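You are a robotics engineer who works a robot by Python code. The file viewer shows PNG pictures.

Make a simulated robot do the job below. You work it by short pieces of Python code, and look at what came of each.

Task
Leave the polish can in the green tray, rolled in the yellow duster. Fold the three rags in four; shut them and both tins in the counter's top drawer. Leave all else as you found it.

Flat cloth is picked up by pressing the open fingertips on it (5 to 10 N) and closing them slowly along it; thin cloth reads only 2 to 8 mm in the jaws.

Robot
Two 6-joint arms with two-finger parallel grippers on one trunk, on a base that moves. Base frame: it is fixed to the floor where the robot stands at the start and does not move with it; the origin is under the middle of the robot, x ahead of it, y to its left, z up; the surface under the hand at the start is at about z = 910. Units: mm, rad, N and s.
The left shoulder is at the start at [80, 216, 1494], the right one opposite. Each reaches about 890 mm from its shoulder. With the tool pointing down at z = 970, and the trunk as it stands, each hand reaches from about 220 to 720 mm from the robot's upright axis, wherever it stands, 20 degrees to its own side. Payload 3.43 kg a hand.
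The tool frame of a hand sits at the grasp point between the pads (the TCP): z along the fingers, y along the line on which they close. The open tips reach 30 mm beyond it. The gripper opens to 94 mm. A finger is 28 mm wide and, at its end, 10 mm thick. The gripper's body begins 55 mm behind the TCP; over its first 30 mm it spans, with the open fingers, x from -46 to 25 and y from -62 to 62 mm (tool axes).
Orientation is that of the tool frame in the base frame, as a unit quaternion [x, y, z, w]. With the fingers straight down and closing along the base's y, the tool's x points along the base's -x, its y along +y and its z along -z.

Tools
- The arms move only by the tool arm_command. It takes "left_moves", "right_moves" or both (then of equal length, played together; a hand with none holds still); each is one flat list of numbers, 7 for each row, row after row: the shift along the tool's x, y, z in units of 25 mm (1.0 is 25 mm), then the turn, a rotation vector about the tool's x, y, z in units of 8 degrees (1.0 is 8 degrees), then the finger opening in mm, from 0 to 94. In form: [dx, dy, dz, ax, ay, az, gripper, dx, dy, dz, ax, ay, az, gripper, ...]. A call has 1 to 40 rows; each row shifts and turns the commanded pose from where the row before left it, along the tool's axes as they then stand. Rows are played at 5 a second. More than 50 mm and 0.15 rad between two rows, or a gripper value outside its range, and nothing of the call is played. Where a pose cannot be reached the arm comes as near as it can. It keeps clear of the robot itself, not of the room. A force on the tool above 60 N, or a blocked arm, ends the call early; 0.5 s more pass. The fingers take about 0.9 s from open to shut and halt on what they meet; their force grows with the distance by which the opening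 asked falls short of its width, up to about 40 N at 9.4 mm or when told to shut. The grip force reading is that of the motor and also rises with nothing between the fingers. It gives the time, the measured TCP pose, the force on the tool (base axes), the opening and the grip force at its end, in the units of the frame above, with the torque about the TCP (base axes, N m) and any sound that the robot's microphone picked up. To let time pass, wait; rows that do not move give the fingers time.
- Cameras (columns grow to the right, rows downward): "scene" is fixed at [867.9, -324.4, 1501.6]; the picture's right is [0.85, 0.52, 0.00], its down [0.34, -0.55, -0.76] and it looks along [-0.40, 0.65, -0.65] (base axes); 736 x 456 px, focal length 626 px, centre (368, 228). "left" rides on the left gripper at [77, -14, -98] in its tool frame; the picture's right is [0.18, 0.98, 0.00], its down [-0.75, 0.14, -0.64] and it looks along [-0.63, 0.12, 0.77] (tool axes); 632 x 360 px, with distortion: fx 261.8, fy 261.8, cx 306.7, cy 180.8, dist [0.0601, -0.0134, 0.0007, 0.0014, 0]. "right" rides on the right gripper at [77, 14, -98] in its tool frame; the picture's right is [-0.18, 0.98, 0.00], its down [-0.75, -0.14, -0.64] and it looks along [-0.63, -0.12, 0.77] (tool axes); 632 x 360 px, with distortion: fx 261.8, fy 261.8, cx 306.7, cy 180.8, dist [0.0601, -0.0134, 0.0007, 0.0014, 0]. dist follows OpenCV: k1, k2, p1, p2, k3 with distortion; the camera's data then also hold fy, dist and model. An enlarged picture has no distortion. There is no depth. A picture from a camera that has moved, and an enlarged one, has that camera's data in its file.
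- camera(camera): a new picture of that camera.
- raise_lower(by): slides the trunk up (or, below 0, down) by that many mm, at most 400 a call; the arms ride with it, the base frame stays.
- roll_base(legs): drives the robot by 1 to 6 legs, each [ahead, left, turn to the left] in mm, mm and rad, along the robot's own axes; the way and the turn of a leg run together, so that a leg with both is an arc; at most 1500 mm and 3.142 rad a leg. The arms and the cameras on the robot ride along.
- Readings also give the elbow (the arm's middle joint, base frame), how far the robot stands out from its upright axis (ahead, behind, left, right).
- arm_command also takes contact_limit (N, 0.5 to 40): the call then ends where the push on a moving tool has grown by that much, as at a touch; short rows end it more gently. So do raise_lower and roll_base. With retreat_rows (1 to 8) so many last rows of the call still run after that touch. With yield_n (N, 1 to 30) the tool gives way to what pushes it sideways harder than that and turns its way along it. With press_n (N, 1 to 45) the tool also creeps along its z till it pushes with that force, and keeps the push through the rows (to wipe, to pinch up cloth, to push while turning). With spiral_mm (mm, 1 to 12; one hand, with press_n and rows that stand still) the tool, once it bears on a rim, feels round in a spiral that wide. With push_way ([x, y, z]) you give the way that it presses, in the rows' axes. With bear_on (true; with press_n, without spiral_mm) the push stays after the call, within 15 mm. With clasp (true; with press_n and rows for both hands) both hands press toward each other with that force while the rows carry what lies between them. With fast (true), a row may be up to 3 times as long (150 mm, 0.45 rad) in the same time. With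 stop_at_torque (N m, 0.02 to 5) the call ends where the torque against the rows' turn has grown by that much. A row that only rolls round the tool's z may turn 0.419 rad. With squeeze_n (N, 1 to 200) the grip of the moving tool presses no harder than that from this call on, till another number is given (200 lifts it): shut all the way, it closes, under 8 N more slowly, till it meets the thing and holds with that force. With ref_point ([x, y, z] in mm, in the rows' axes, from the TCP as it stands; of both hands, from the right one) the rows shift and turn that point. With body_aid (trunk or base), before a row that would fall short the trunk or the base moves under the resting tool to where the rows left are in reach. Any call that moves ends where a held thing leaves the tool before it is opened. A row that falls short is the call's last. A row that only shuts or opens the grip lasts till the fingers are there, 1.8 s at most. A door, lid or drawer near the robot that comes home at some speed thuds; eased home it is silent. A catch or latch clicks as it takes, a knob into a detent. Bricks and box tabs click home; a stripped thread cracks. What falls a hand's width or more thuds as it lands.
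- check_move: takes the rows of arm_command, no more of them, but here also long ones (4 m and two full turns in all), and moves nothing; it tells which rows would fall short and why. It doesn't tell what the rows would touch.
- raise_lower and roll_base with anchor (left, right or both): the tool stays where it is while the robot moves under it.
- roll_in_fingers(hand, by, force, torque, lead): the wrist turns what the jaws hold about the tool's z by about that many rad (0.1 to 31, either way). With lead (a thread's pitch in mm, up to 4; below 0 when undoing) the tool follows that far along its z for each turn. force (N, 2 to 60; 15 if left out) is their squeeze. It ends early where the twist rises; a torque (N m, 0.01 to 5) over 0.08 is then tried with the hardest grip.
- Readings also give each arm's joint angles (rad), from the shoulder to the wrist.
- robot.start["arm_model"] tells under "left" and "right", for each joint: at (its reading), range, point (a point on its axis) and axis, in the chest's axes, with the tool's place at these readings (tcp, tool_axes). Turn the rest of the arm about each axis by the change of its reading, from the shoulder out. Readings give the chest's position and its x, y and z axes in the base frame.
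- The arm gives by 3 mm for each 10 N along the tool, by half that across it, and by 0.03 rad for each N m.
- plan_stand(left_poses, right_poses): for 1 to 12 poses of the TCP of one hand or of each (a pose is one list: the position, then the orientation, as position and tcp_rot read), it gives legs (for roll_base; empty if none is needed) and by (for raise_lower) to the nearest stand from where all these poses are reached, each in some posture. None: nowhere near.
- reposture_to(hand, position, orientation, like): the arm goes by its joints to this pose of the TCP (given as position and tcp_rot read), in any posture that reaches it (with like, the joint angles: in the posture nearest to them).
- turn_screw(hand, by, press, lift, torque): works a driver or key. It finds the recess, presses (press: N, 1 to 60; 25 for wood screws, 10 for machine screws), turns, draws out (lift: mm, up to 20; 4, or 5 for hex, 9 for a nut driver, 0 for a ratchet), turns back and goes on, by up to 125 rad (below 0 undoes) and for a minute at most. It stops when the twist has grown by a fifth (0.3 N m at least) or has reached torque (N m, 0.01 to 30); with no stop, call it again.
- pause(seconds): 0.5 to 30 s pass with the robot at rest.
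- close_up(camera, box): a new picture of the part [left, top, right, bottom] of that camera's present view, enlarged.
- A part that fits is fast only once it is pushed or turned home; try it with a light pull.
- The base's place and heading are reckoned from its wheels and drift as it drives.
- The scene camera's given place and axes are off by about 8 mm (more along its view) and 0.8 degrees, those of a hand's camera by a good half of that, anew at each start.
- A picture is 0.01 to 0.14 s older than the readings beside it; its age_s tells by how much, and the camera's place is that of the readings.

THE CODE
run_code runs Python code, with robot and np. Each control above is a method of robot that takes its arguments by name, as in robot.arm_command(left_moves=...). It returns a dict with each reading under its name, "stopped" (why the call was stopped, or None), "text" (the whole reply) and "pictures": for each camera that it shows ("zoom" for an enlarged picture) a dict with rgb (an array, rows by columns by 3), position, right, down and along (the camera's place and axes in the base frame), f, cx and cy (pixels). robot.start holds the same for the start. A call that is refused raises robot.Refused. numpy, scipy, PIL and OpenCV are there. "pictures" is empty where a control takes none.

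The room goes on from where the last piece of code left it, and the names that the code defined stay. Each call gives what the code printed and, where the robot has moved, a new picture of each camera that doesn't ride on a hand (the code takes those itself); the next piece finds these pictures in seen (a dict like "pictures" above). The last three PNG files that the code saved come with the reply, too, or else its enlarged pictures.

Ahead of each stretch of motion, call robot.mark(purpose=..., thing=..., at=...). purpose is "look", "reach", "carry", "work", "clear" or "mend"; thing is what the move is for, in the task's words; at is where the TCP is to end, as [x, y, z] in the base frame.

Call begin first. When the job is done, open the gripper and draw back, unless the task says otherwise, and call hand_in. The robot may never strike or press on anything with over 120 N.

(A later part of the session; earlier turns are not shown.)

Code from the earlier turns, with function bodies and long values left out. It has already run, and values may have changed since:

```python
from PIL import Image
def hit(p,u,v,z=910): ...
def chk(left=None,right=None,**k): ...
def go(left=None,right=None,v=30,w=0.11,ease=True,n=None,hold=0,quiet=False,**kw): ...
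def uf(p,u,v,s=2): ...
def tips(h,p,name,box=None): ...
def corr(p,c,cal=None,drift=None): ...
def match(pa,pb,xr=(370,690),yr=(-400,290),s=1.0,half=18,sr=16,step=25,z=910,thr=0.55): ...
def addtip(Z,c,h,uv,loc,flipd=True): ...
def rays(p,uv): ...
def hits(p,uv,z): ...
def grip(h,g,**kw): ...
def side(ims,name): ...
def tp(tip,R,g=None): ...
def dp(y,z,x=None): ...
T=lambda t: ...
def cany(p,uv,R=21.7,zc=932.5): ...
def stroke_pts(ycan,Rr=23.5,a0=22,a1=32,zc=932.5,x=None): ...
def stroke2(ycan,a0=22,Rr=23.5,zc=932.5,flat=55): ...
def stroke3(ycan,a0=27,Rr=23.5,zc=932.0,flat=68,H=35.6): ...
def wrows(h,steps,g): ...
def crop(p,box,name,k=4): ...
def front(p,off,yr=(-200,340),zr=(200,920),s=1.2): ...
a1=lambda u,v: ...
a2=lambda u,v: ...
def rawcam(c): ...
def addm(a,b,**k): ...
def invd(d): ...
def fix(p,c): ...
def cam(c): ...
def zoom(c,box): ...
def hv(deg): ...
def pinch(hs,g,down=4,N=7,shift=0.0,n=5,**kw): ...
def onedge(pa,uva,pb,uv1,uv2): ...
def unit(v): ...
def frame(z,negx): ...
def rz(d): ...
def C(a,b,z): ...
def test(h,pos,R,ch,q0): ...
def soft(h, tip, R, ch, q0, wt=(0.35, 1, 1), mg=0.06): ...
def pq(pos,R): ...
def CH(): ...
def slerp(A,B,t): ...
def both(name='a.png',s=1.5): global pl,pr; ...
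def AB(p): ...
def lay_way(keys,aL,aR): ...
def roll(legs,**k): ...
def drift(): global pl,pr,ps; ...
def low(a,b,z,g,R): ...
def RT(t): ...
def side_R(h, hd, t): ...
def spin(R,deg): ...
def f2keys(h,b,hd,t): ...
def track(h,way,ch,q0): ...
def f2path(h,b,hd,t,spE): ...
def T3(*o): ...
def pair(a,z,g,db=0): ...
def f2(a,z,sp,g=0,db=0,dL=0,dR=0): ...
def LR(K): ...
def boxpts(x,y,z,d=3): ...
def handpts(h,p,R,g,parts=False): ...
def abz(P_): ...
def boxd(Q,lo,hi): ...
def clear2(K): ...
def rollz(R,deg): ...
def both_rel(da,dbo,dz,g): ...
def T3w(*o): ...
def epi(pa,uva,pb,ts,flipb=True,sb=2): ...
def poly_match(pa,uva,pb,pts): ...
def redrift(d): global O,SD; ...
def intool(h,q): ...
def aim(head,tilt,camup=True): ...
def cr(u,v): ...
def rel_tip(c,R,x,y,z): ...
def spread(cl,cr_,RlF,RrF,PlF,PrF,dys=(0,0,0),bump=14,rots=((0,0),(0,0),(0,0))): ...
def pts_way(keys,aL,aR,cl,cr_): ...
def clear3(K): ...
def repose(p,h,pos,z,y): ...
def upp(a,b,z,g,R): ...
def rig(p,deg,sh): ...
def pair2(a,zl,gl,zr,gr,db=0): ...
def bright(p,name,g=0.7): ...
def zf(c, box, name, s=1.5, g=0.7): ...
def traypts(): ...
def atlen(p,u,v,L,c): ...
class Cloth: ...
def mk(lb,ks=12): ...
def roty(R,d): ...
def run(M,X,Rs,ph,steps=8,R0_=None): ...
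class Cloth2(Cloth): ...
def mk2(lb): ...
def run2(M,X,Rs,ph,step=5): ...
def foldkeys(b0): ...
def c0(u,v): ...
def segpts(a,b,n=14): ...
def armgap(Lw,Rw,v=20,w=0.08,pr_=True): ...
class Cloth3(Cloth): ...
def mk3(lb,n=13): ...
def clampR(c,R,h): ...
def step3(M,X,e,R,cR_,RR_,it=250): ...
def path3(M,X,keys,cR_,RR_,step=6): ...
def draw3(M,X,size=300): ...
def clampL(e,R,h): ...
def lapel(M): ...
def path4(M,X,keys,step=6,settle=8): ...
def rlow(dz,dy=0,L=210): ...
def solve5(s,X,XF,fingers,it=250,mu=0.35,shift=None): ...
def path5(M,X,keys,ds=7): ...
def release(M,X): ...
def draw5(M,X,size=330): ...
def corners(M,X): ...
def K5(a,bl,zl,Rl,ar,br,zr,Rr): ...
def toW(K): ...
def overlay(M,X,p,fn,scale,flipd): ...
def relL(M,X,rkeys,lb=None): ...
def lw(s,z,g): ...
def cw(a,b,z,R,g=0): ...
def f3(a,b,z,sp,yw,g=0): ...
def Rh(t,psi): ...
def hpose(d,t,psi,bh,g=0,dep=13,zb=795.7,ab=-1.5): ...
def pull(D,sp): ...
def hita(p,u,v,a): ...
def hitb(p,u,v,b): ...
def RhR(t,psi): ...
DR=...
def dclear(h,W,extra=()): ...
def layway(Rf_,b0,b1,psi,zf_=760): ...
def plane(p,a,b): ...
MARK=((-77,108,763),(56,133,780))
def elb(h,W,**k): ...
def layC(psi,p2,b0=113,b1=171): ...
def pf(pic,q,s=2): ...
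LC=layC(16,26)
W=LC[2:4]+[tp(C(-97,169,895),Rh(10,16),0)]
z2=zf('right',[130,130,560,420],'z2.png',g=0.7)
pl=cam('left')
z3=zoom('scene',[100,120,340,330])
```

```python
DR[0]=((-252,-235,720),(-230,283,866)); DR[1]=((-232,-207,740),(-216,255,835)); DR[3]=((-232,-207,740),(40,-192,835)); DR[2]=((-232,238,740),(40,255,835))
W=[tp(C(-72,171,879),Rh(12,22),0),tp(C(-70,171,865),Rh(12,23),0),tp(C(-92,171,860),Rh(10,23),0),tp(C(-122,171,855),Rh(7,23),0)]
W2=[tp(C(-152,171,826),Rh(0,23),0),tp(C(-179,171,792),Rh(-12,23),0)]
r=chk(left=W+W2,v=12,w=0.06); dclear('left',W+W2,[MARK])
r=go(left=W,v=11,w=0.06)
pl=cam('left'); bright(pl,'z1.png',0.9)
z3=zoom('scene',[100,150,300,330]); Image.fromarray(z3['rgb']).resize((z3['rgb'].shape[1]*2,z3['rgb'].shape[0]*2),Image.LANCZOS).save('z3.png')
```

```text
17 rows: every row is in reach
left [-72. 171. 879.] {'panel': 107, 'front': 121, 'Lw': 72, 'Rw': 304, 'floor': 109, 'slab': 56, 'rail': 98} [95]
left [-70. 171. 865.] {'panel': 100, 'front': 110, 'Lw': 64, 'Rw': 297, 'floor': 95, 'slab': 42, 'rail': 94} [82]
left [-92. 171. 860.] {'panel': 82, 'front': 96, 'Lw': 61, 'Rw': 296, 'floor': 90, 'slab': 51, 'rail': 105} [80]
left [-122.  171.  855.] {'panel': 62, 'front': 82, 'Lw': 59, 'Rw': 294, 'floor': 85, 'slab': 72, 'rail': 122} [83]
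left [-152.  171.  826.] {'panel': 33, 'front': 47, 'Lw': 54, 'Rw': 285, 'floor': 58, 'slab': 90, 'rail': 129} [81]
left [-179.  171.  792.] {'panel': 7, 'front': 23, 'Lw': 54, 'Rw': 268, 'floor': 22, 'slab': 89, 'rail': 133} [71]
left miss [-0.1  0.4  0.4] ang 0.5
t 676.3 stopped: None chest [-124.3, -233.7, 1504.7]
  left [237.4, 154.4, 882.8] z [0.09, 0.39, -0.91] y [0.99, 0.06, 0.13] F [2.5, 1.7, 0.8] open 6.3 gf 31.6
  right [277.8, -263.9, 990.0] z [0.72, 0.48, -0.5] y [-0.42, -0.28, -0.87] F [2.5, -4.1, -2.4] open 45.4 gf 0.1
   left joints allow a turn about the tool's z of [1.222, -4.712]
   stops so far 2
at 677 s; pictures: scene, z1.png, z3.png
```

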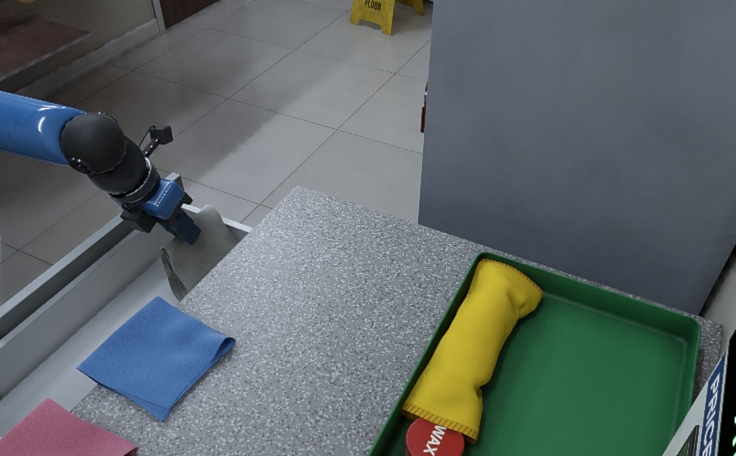

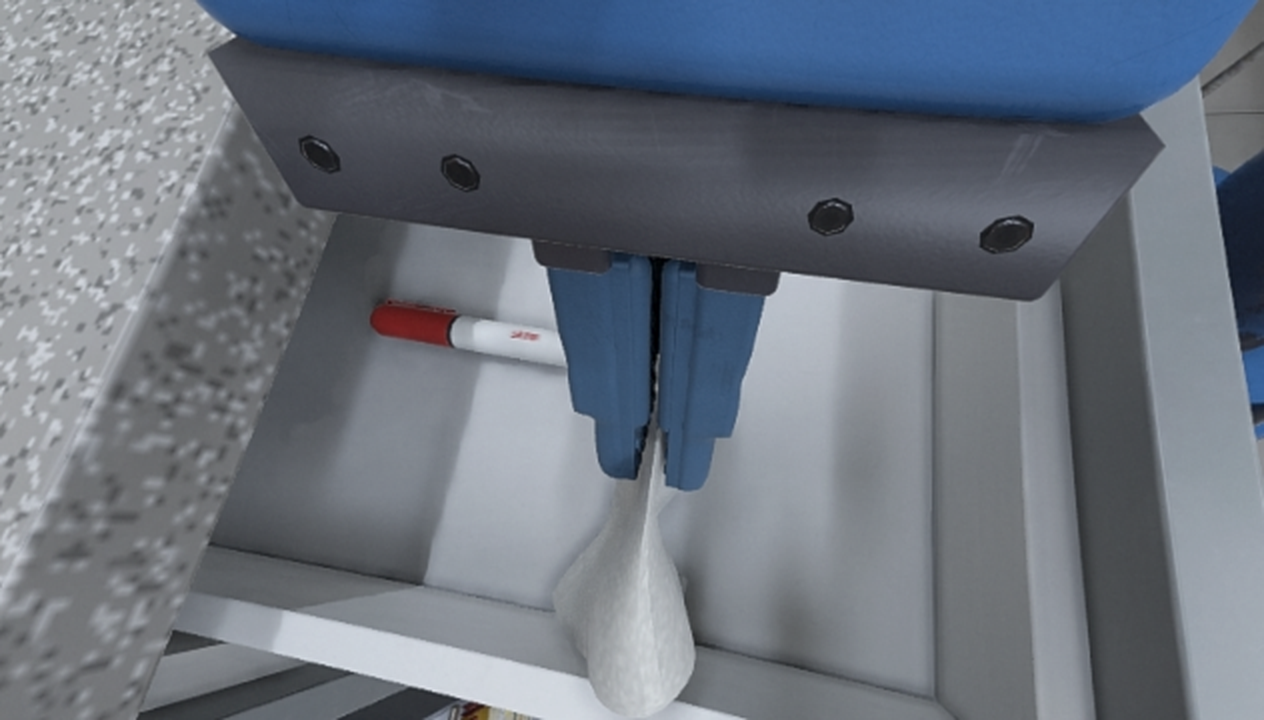

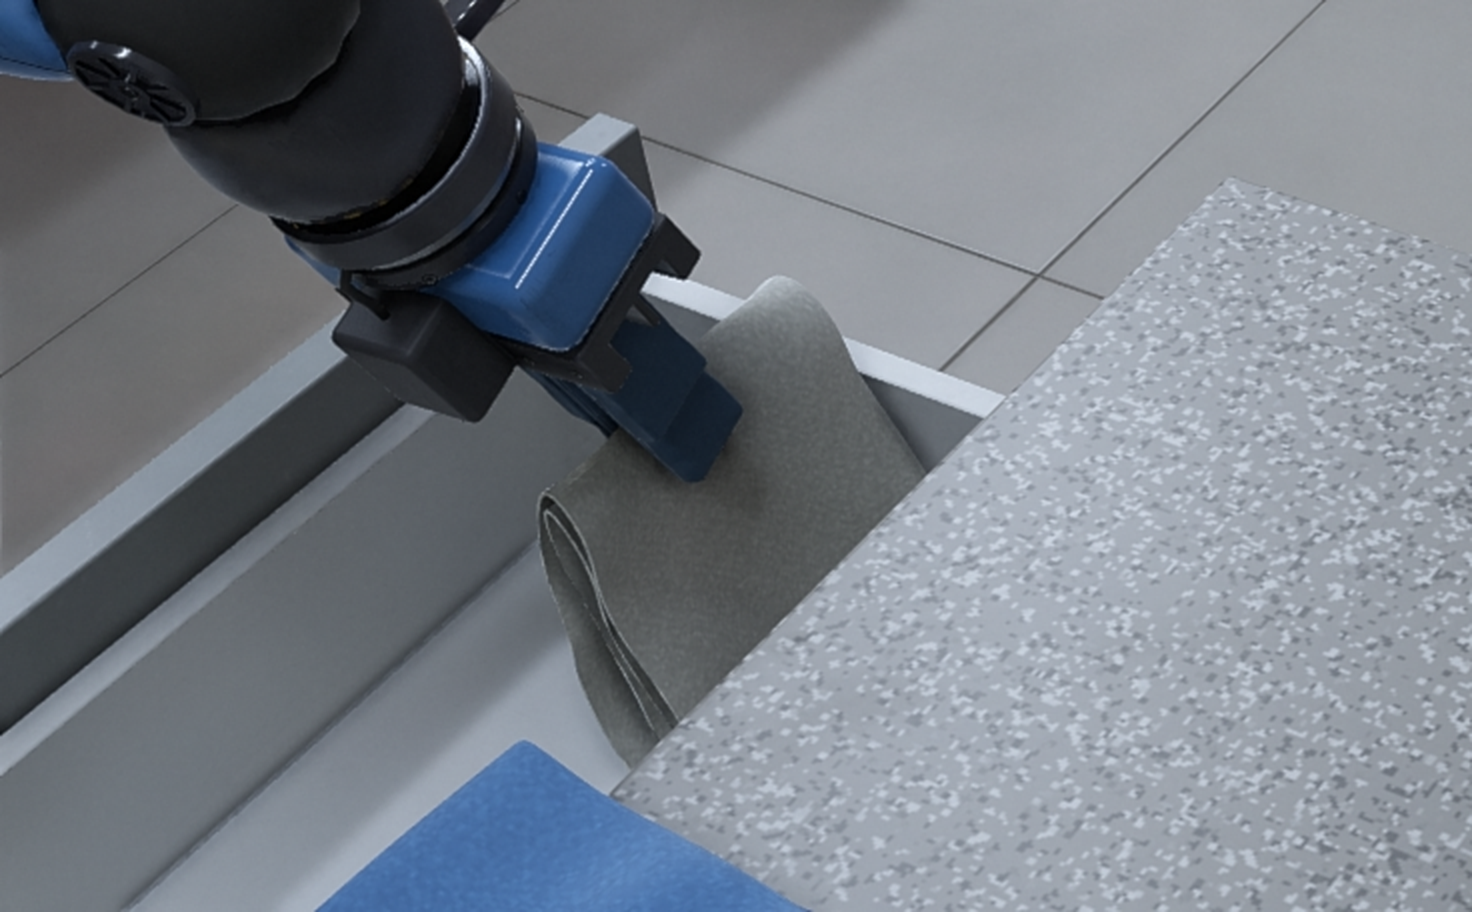

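```python
z1=zf('left',[370,330,590,540],'z1.png',g=0.9)
for z in (765,775,790): print(z,AB(hit(*uf(pl,555,600),z)),AB(hit(*uf(pl,686,580),z)))
print('marker',AB(hit(*uf(pl,374,319),771)),AB(hit(*uf(pl,555,346),771)))
z2=zf('right',[380,170,560,330],'z2.png',g=0.7)
```

```text
765 [-70.1 232.5 765. ] [-124.5  214.4  765. ]
775 [-73.5 230.7 775. ] [-125.7  213.5  775. ]
790 [-78.7 228.2 790. ] [-127.4  212.1  790. ]
marker [ 59.6 116.6 771. ] [-45.3 120.9 771. ]
at 677 s; pictures: z1.png, z2.png
```

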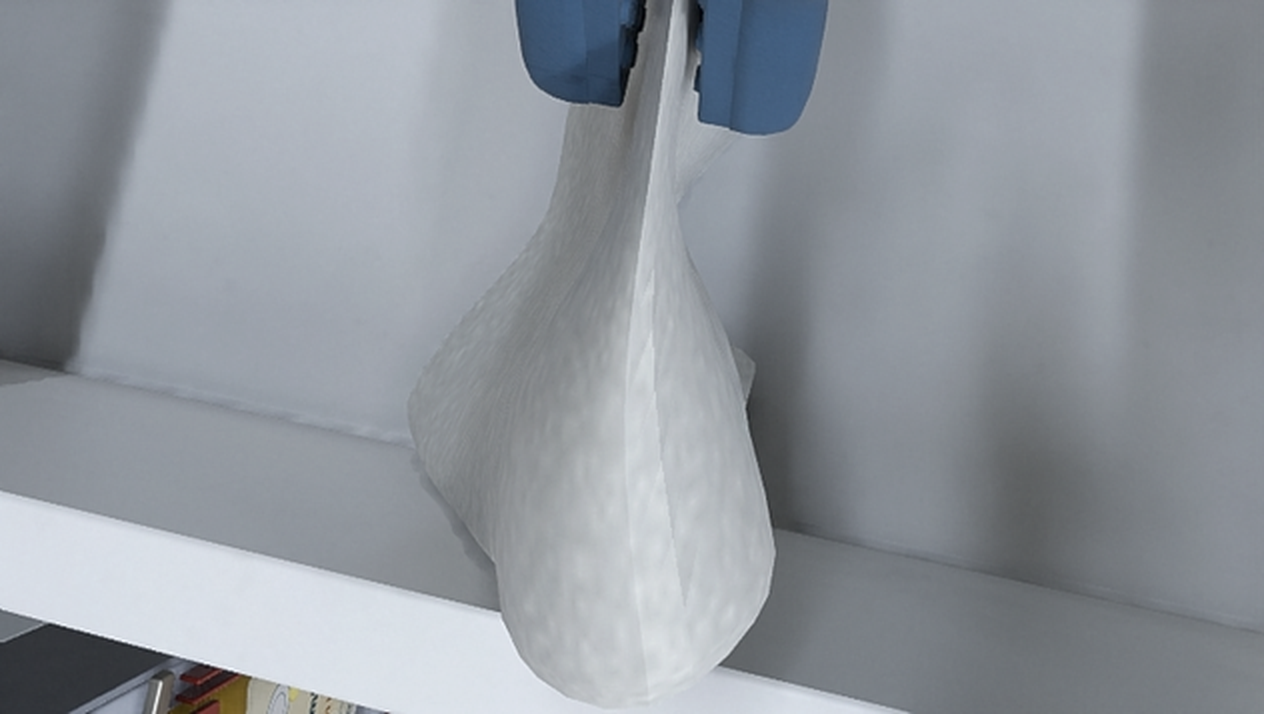

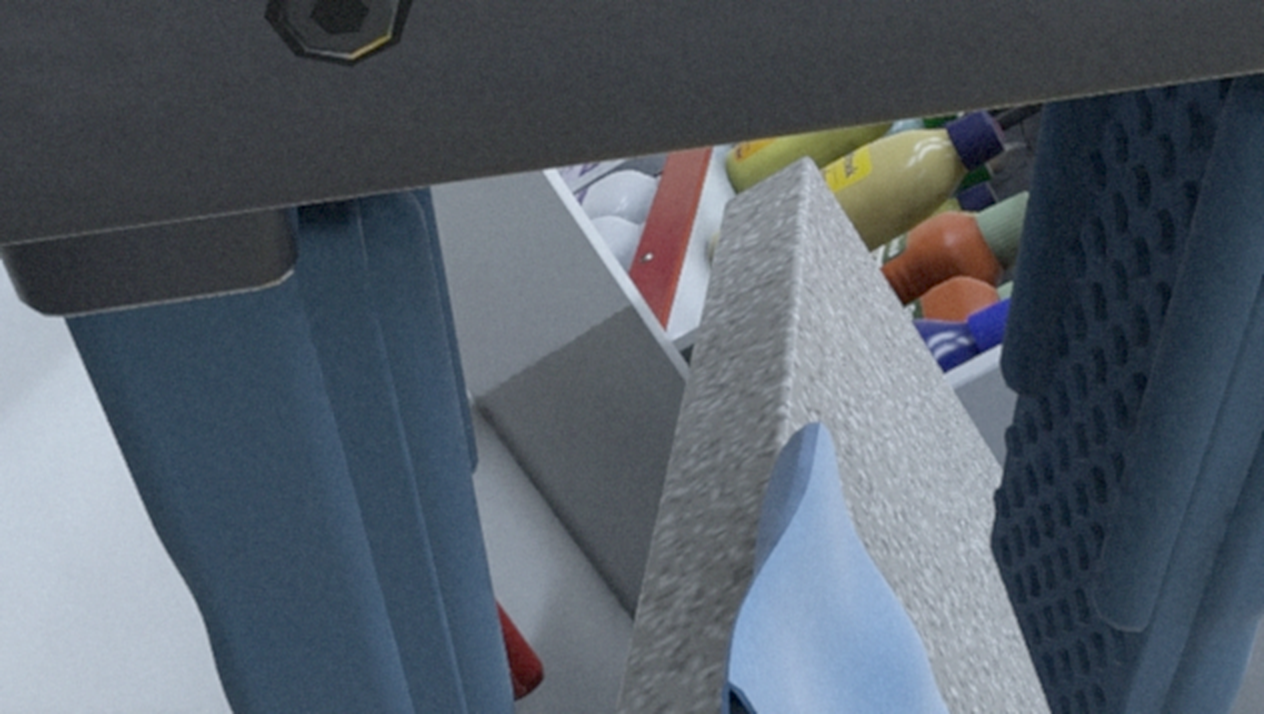

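```python
W=[tp(C(-140,169,850),Rh(17,22),0),tp(C(-154,168,832),Rh(17,21),0)]
dclear('left',W,[MARK]); r=chk(left=W,v=10,w=0.06)
r=go(left=W,v=10,w=0.06)
pl=cam('left'); bright(pl,'z1.png',0.9)
z3=zoom('scene',[100,170,280,330]); Image.fromarray(z3['rgb']).resize((z3['rgb'].shape[1]*2,z3['rgb'].shape[0]*2),Image.LANCZOS).save('z3.png')
```

```text
left [-140.  169.  850.] {'panel': 34, 'front': 60, 'Lw': 59, 'Rw': 290, 'floor': 79, 'slab': 104, 'rail': 152} [89]
left [-154.  168.  832.] {'panel': 15, 'front': 40, 'Lw': 57, 'Rw': 285, 'floor': 61, 'slab': 116, 'rail': 160} [86]
7 rows: every row is in reach
left miss [ 0.   0.4 -0.3] ang 0.5
t 678.3 stopped: None chest [-124.2, -233.7, 1504.7]
  left [200.9, 149.9, 858.5] z [0.25, 0.38, -0.89] y [0.95, 0.07, 0.29] F [1.6, 0.8, 1.9] open 6.3 gf 31.4
  right [277.9, -263.9, 989.9] z [0.72, 0.48, -0.5] y [-0.42, -0.28, -0.87] F [2.7, -4.0, -2.5] open 45.4 gf 0.1
   left joints allow a turn about the tool's z of [1.222, -4.712]
   stops so far 2
at 678 s; pictures: scene, z1.png, z3.png
```

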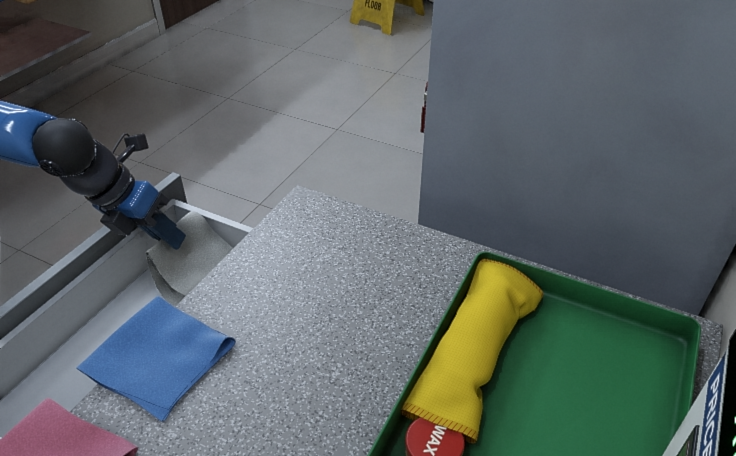

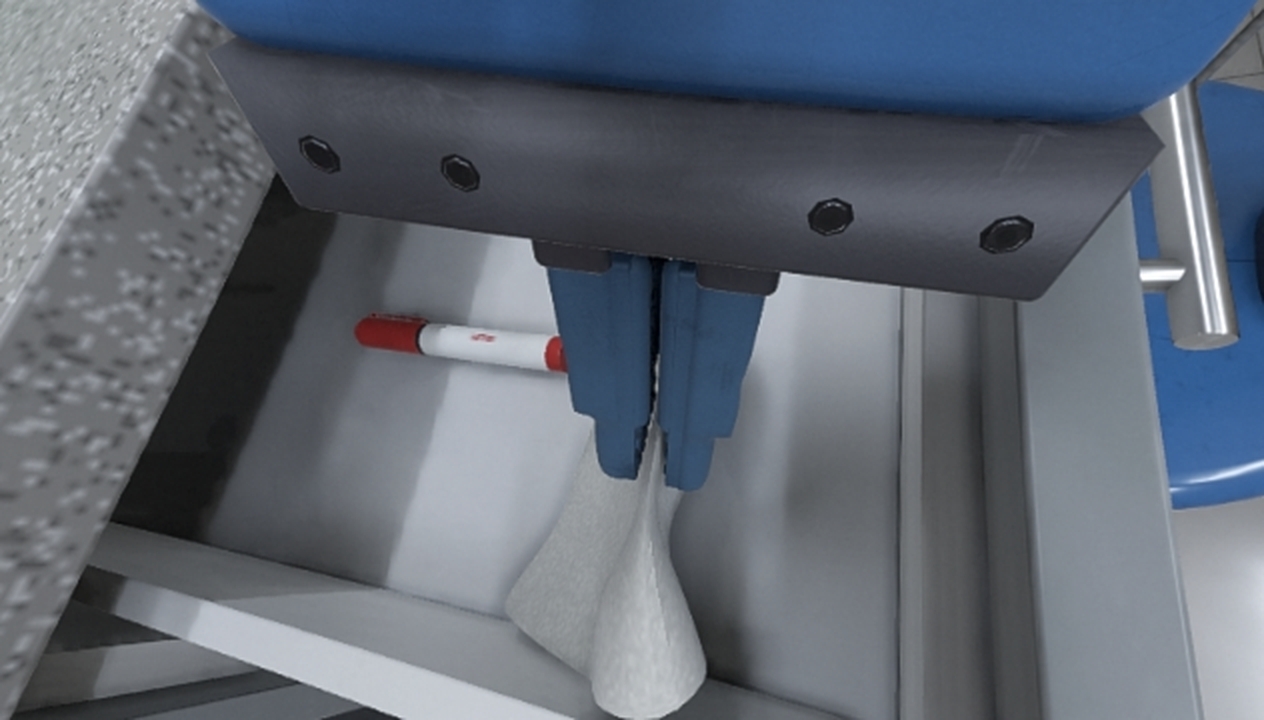

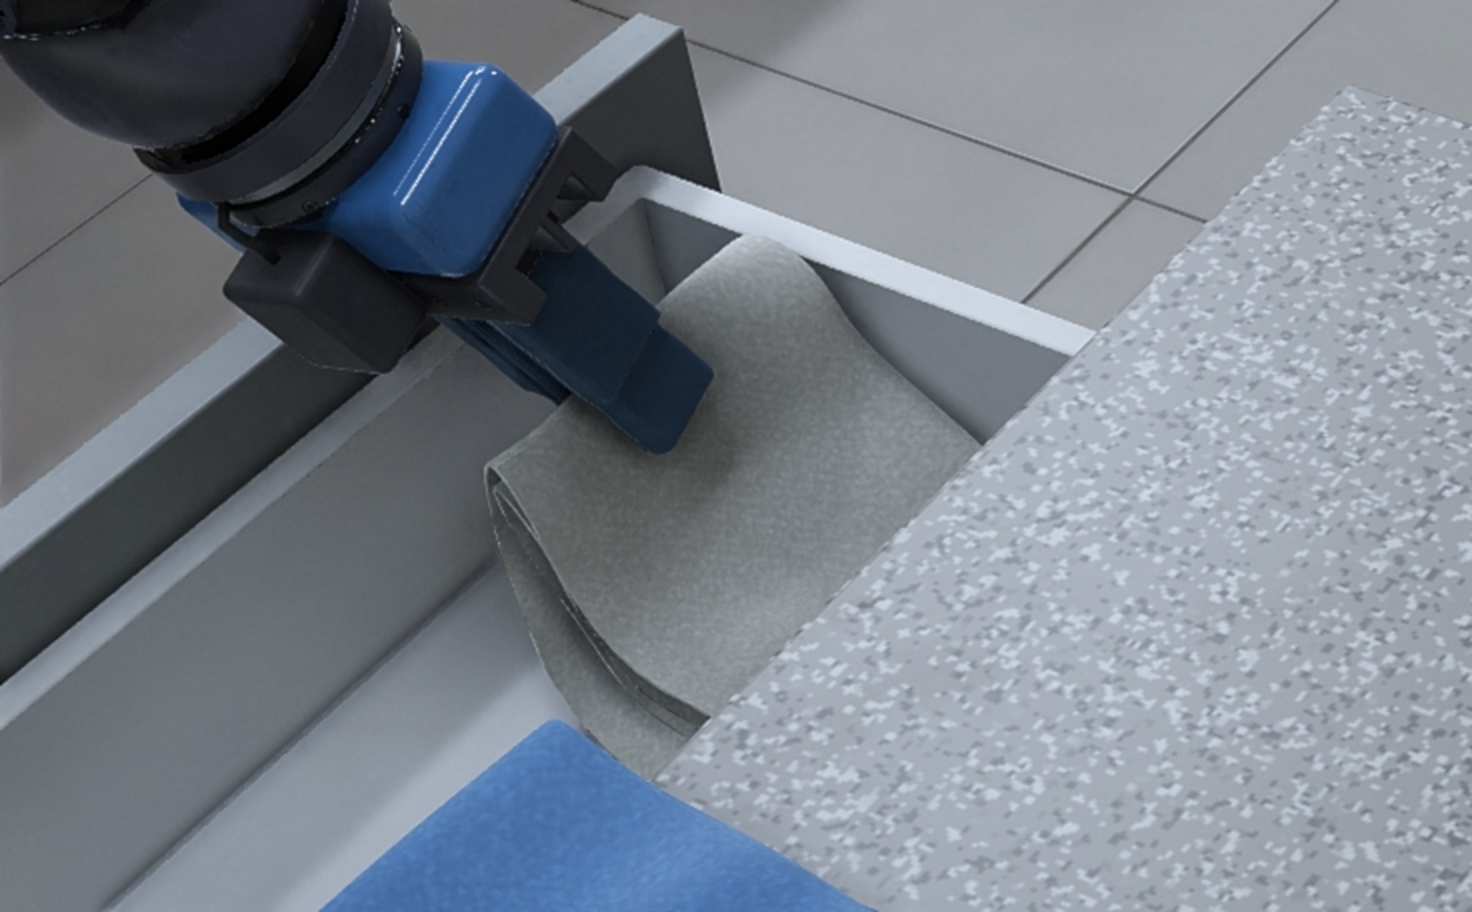

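```python
print('top-left end',AB(hit(*uf(pl,507,607),772)),'marker',AB(hit(*uf(pl,358,330),771)),AB(hit(*uf(pl,566,355),771)))
W=[tp(C(-167,168,813),Rh(4,20),0),tp(C(-177,168,795),Rh(-9,19),0)]
dclear('left',W,[MARK]); r=chk(left=W,v=10,w=0.07)
r=go(left=W,v=10,w=0.07,contact_limit=10)
pl=cam('left'); bright(pl,'z1.png',0.9)
z3=zoom('scene',[100,170,280,330]); Image.fromarray(z3['rgb']).resize((z3['rgb'].shape[1]*2,z3['rgb'].shape[0]*2),Image.LANCZOS).save('z3.png')
```

```text
top-left end [-79. 231. 772.] marker [ 61.3 115.6 771. ] [-76.7 123.8 771. ]
left [-167.  168.  813.] {'panel': 14, 'front': 29, 'Lw': 57, 'Rw': 284, 'floor': 45, 'slab': 110, 'rail': 148} [88]
left [-177.  168.  795.] {'panel': 10, 'front': 24, 'Lw': 57, 'Rw': 280, 'floor': 26, 'slab': 95, 'rail': 138} [81]
9 rows: every row is in reach
left miss [-0.6 -0.1  0.5] ang 0.5
t 680.6 stopped: None chest [-124.0, -233.6, 1504.7]
  left [189.9, 149.6, 823.5] z [-0.17, 0.31, -0.93] y [0.98, 0.06, -0.16] F [0.7, 1.2, 0.6] open 6.3 gf 31.8
  right [278.0, -263.8, 989.9] z [0.72, 0.48, -0.5] y [-0.42, -0.28, -0.87] F [2.6, -4.1, -2.4] open 45.4 gf 0.1
   left joints allow a turn about the tool's z of [1.222, -4.712]
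   stops so far 2
at 681 s; pictures: scene, z1.png, z3.png
```

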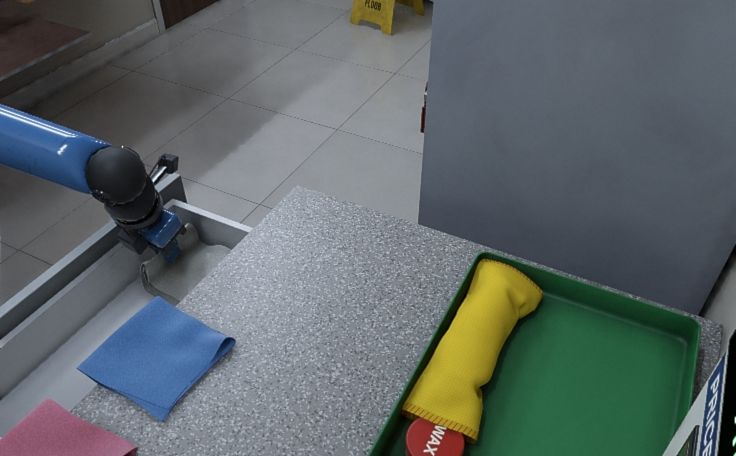

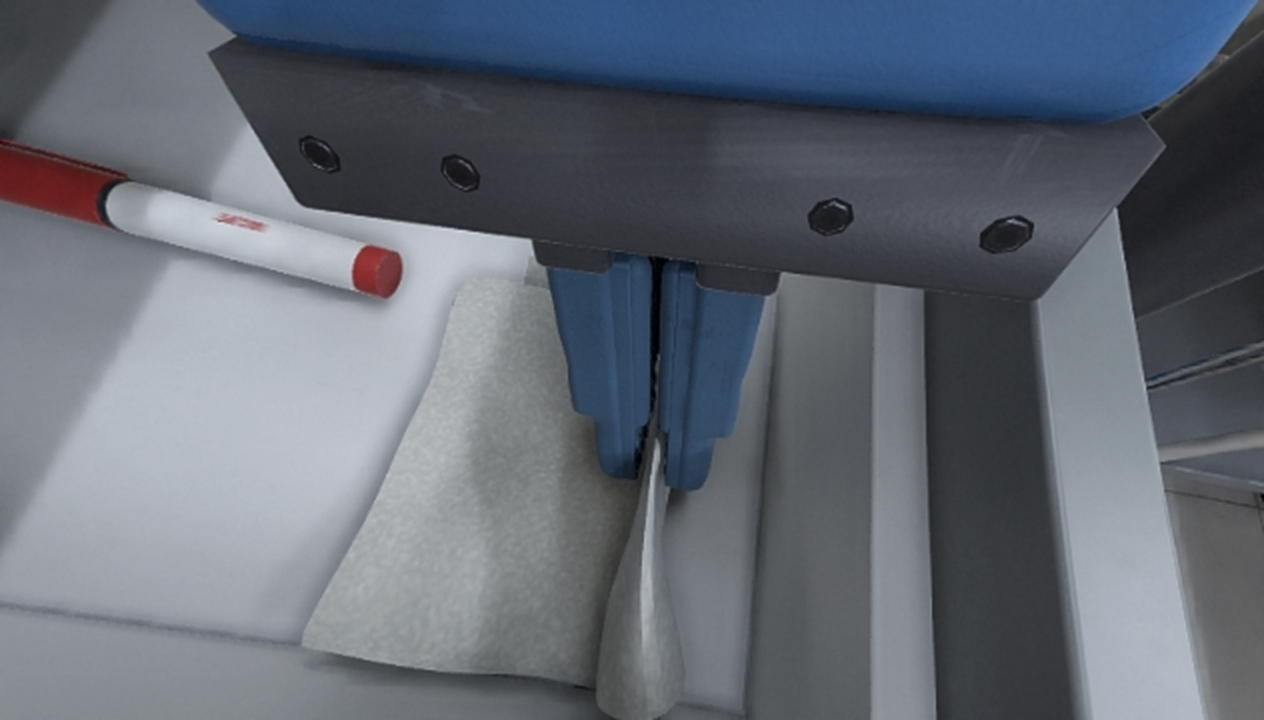

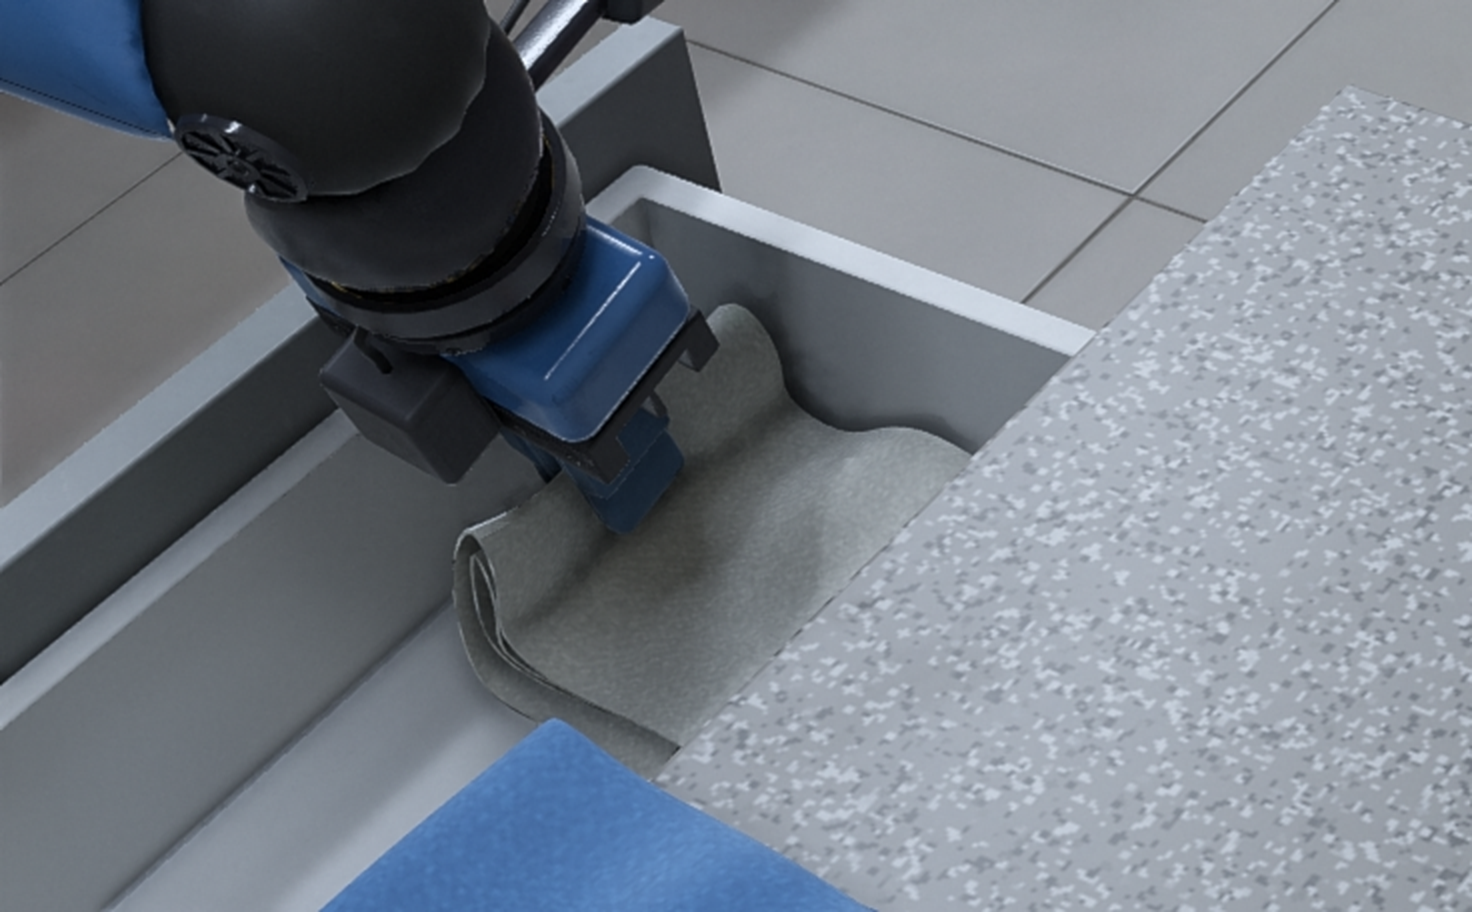

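```python
W=[tp(C(-178,168,796),Rh(-9,19),24),tp(C(-181,166,812),Rh(-8,19),28),tp(C(-180,160,850),Rh(-2,19),30),tp(C(-160,140,905),Rh(14,22),36)]
dclear('left',W,[MARK]); r=chk(left=W,v=14,w=0.07)
robot.mark(purpose='clear',thing='folded grey rag',at=[float(x) for x in W[-1][0]])
r=go(left=W[:1],n=2,ease=False,hold=1,quiet=True)
r=go(left=W[1:],v=16,w=0.08)
pl=cam('left'); bright(pl,'z1.png',0.9)
z3=zoom('scene',[100,170,280,330]); Image.fromarray(z3['rgb']).resize((z3['rgb'].shape[1]*2,z3['rgb'].shape[0]*2),Image.LANCZOS).save('z3.png')
```

```text
left [-178.  168.  796.] {'panel': 11, 'front': 11, 'Lw': 57, 'Rw': 281, 'floor': 25, 'slab': 96, 'rail': 139} [76]
left [-181.  166.  812.] {'panel': 20, 'front': 6, 'Lw': 59, 'Rw': 284, 'floor': 41, 'slab': 104, 'rail': 146} [84]
left [-180.  160.  850.] {'panel': 18, 'front': 16, 'Lw': 67, 'Rw': 291, 'floor': 82, 'slab': 116, 'rail': 161} [102]
left [-160.  140.  905.] {'panel': 52, 'front': 65, 'Lw': 109, 'Rw': 286, 'floor': 130, 'slab': 131, 'rail': 173} [138]
10 rows: every row is in reach
left miss [ 0.3 -0.5  0.1] ang 0.4
t 683.6 stopped: None chest [-124.2, -233.7, 1504.7]
  left [198.6, 120.2, 932.1] z [0.2, 0.39, -0.9] y [0.97, 0.07, 0.24] F [0.2, 2.6, -0.7] open 35.4 gf 0.0
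  right [277.9, -263.9, 989.9] z [0.72, 0.48, -0.5] y [-0.42, -0.28, -0.87] F [2.6, -4.1, -2.4] open 45.4 gf 0.1
   left joints allow a turn about the tool's z of [1.222, -4.538]
   stops so far 2
at 684 s; pictures: scene, z1.png, z3.png
```

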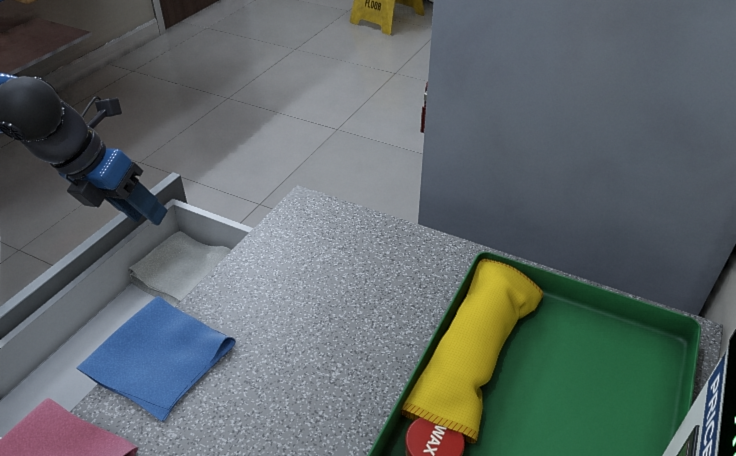

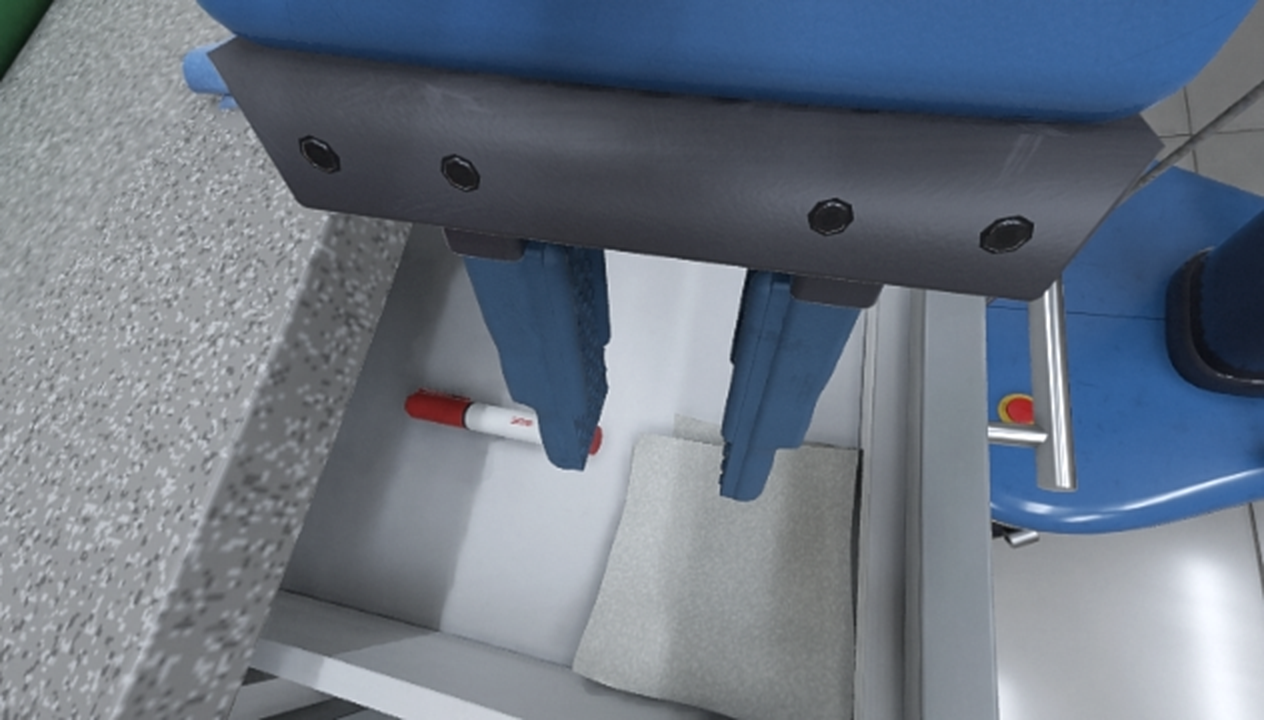

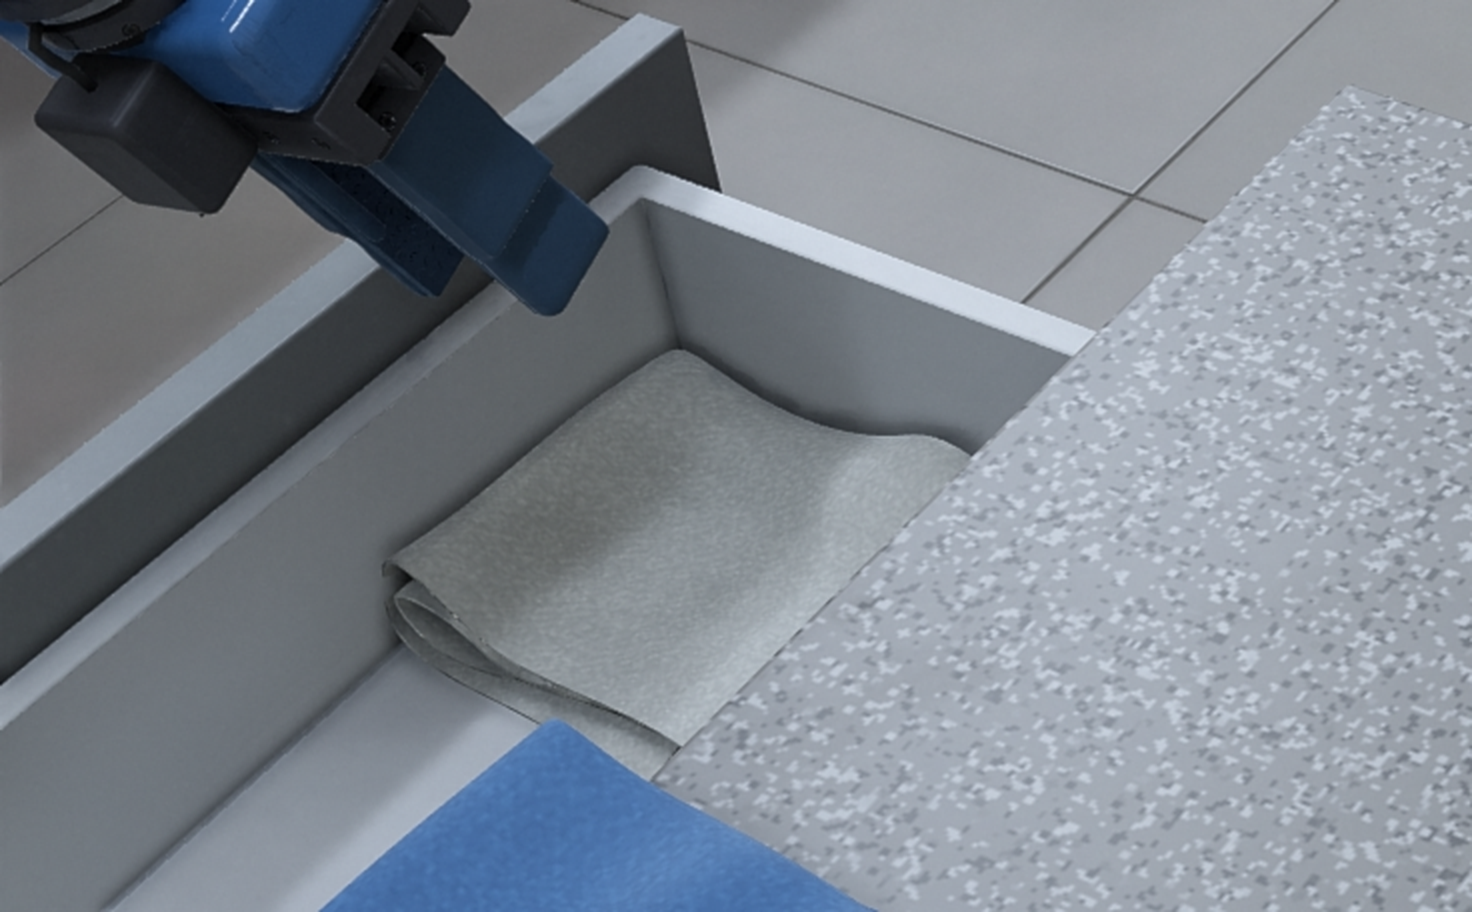

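```python
z1=zf('left',[400,290,700,540],'z1.png',g=1.0)
for n_,uv,z in (('top R',(637,435),768),('bottom R',(678,415),764),('top L',(573,667),778),('nose R',(860,452),785)):
    print(n_,AB(hit(*uf(pl,*uv),z)))
print('nose R',T3((z3,386/2,567/2),uf(pl,860,452)))
print('hump',AB(hitb(z3,930/2,437/2,232)),'valley',AB(hitb(z3,850/2,433/2,232)),'nose L',AB(hitb(z3,685/2,352/2,230)))
```

```text
top R [-101.1  116.4  768. ]
bottom R [-121.8  101.3  764. ]
top L [-95.3 232.4 778. ]
nose R [-217.4  113.   785. ]
nose R ([-216.0, 114.8, 786.7], [1.9, 1.9])
hump [-111.1  232.   786.7] valley [-143.3  232.   774.4] nose L [-202.8  230.   784.1]
at 684 s; pictures: z1.png
```

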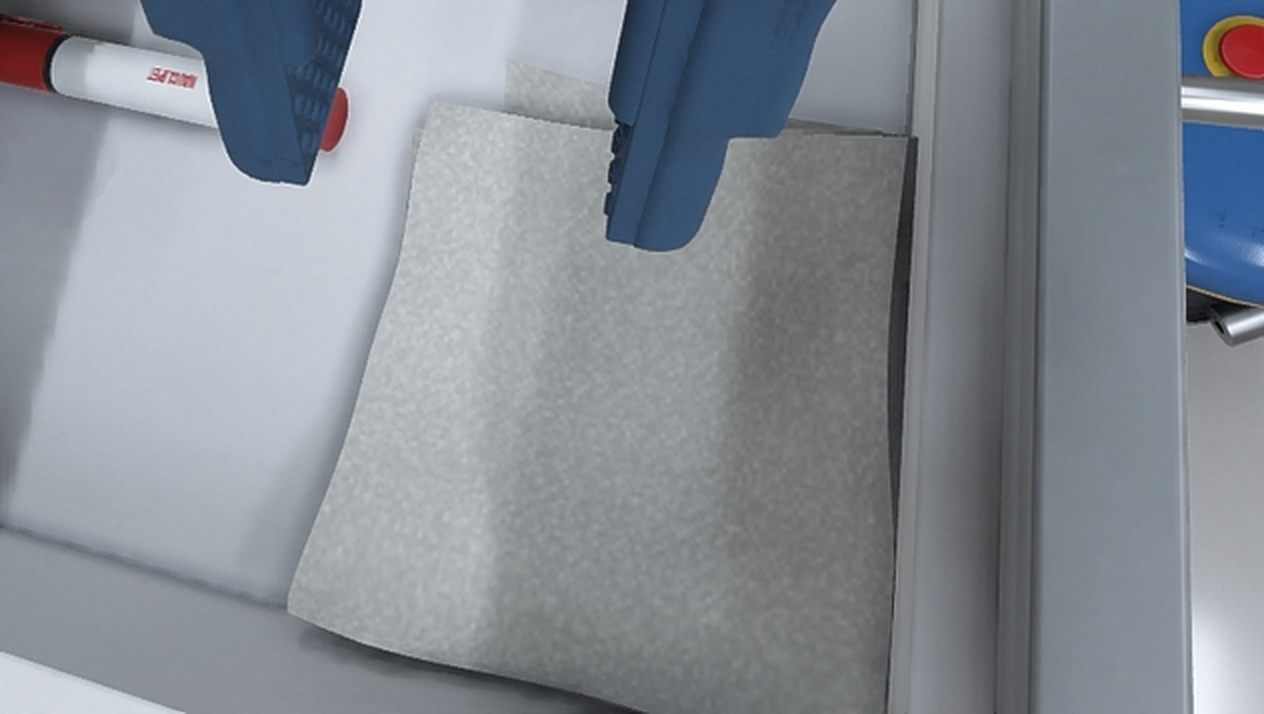

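```python
z5=zoom('scene',[0,270,280,456]); Image.fromarray(z5['rgb']).resize((z5['rgb'].shape[1]*2,z5['rgb'].shape[0]*2),Image.LANCZOS).save('z3.png')
z2=zf('right',[380,230,660,540],'z2.png',g=0.7)
```

```text
at 684 s; pictures: z3.png, z2.png
```

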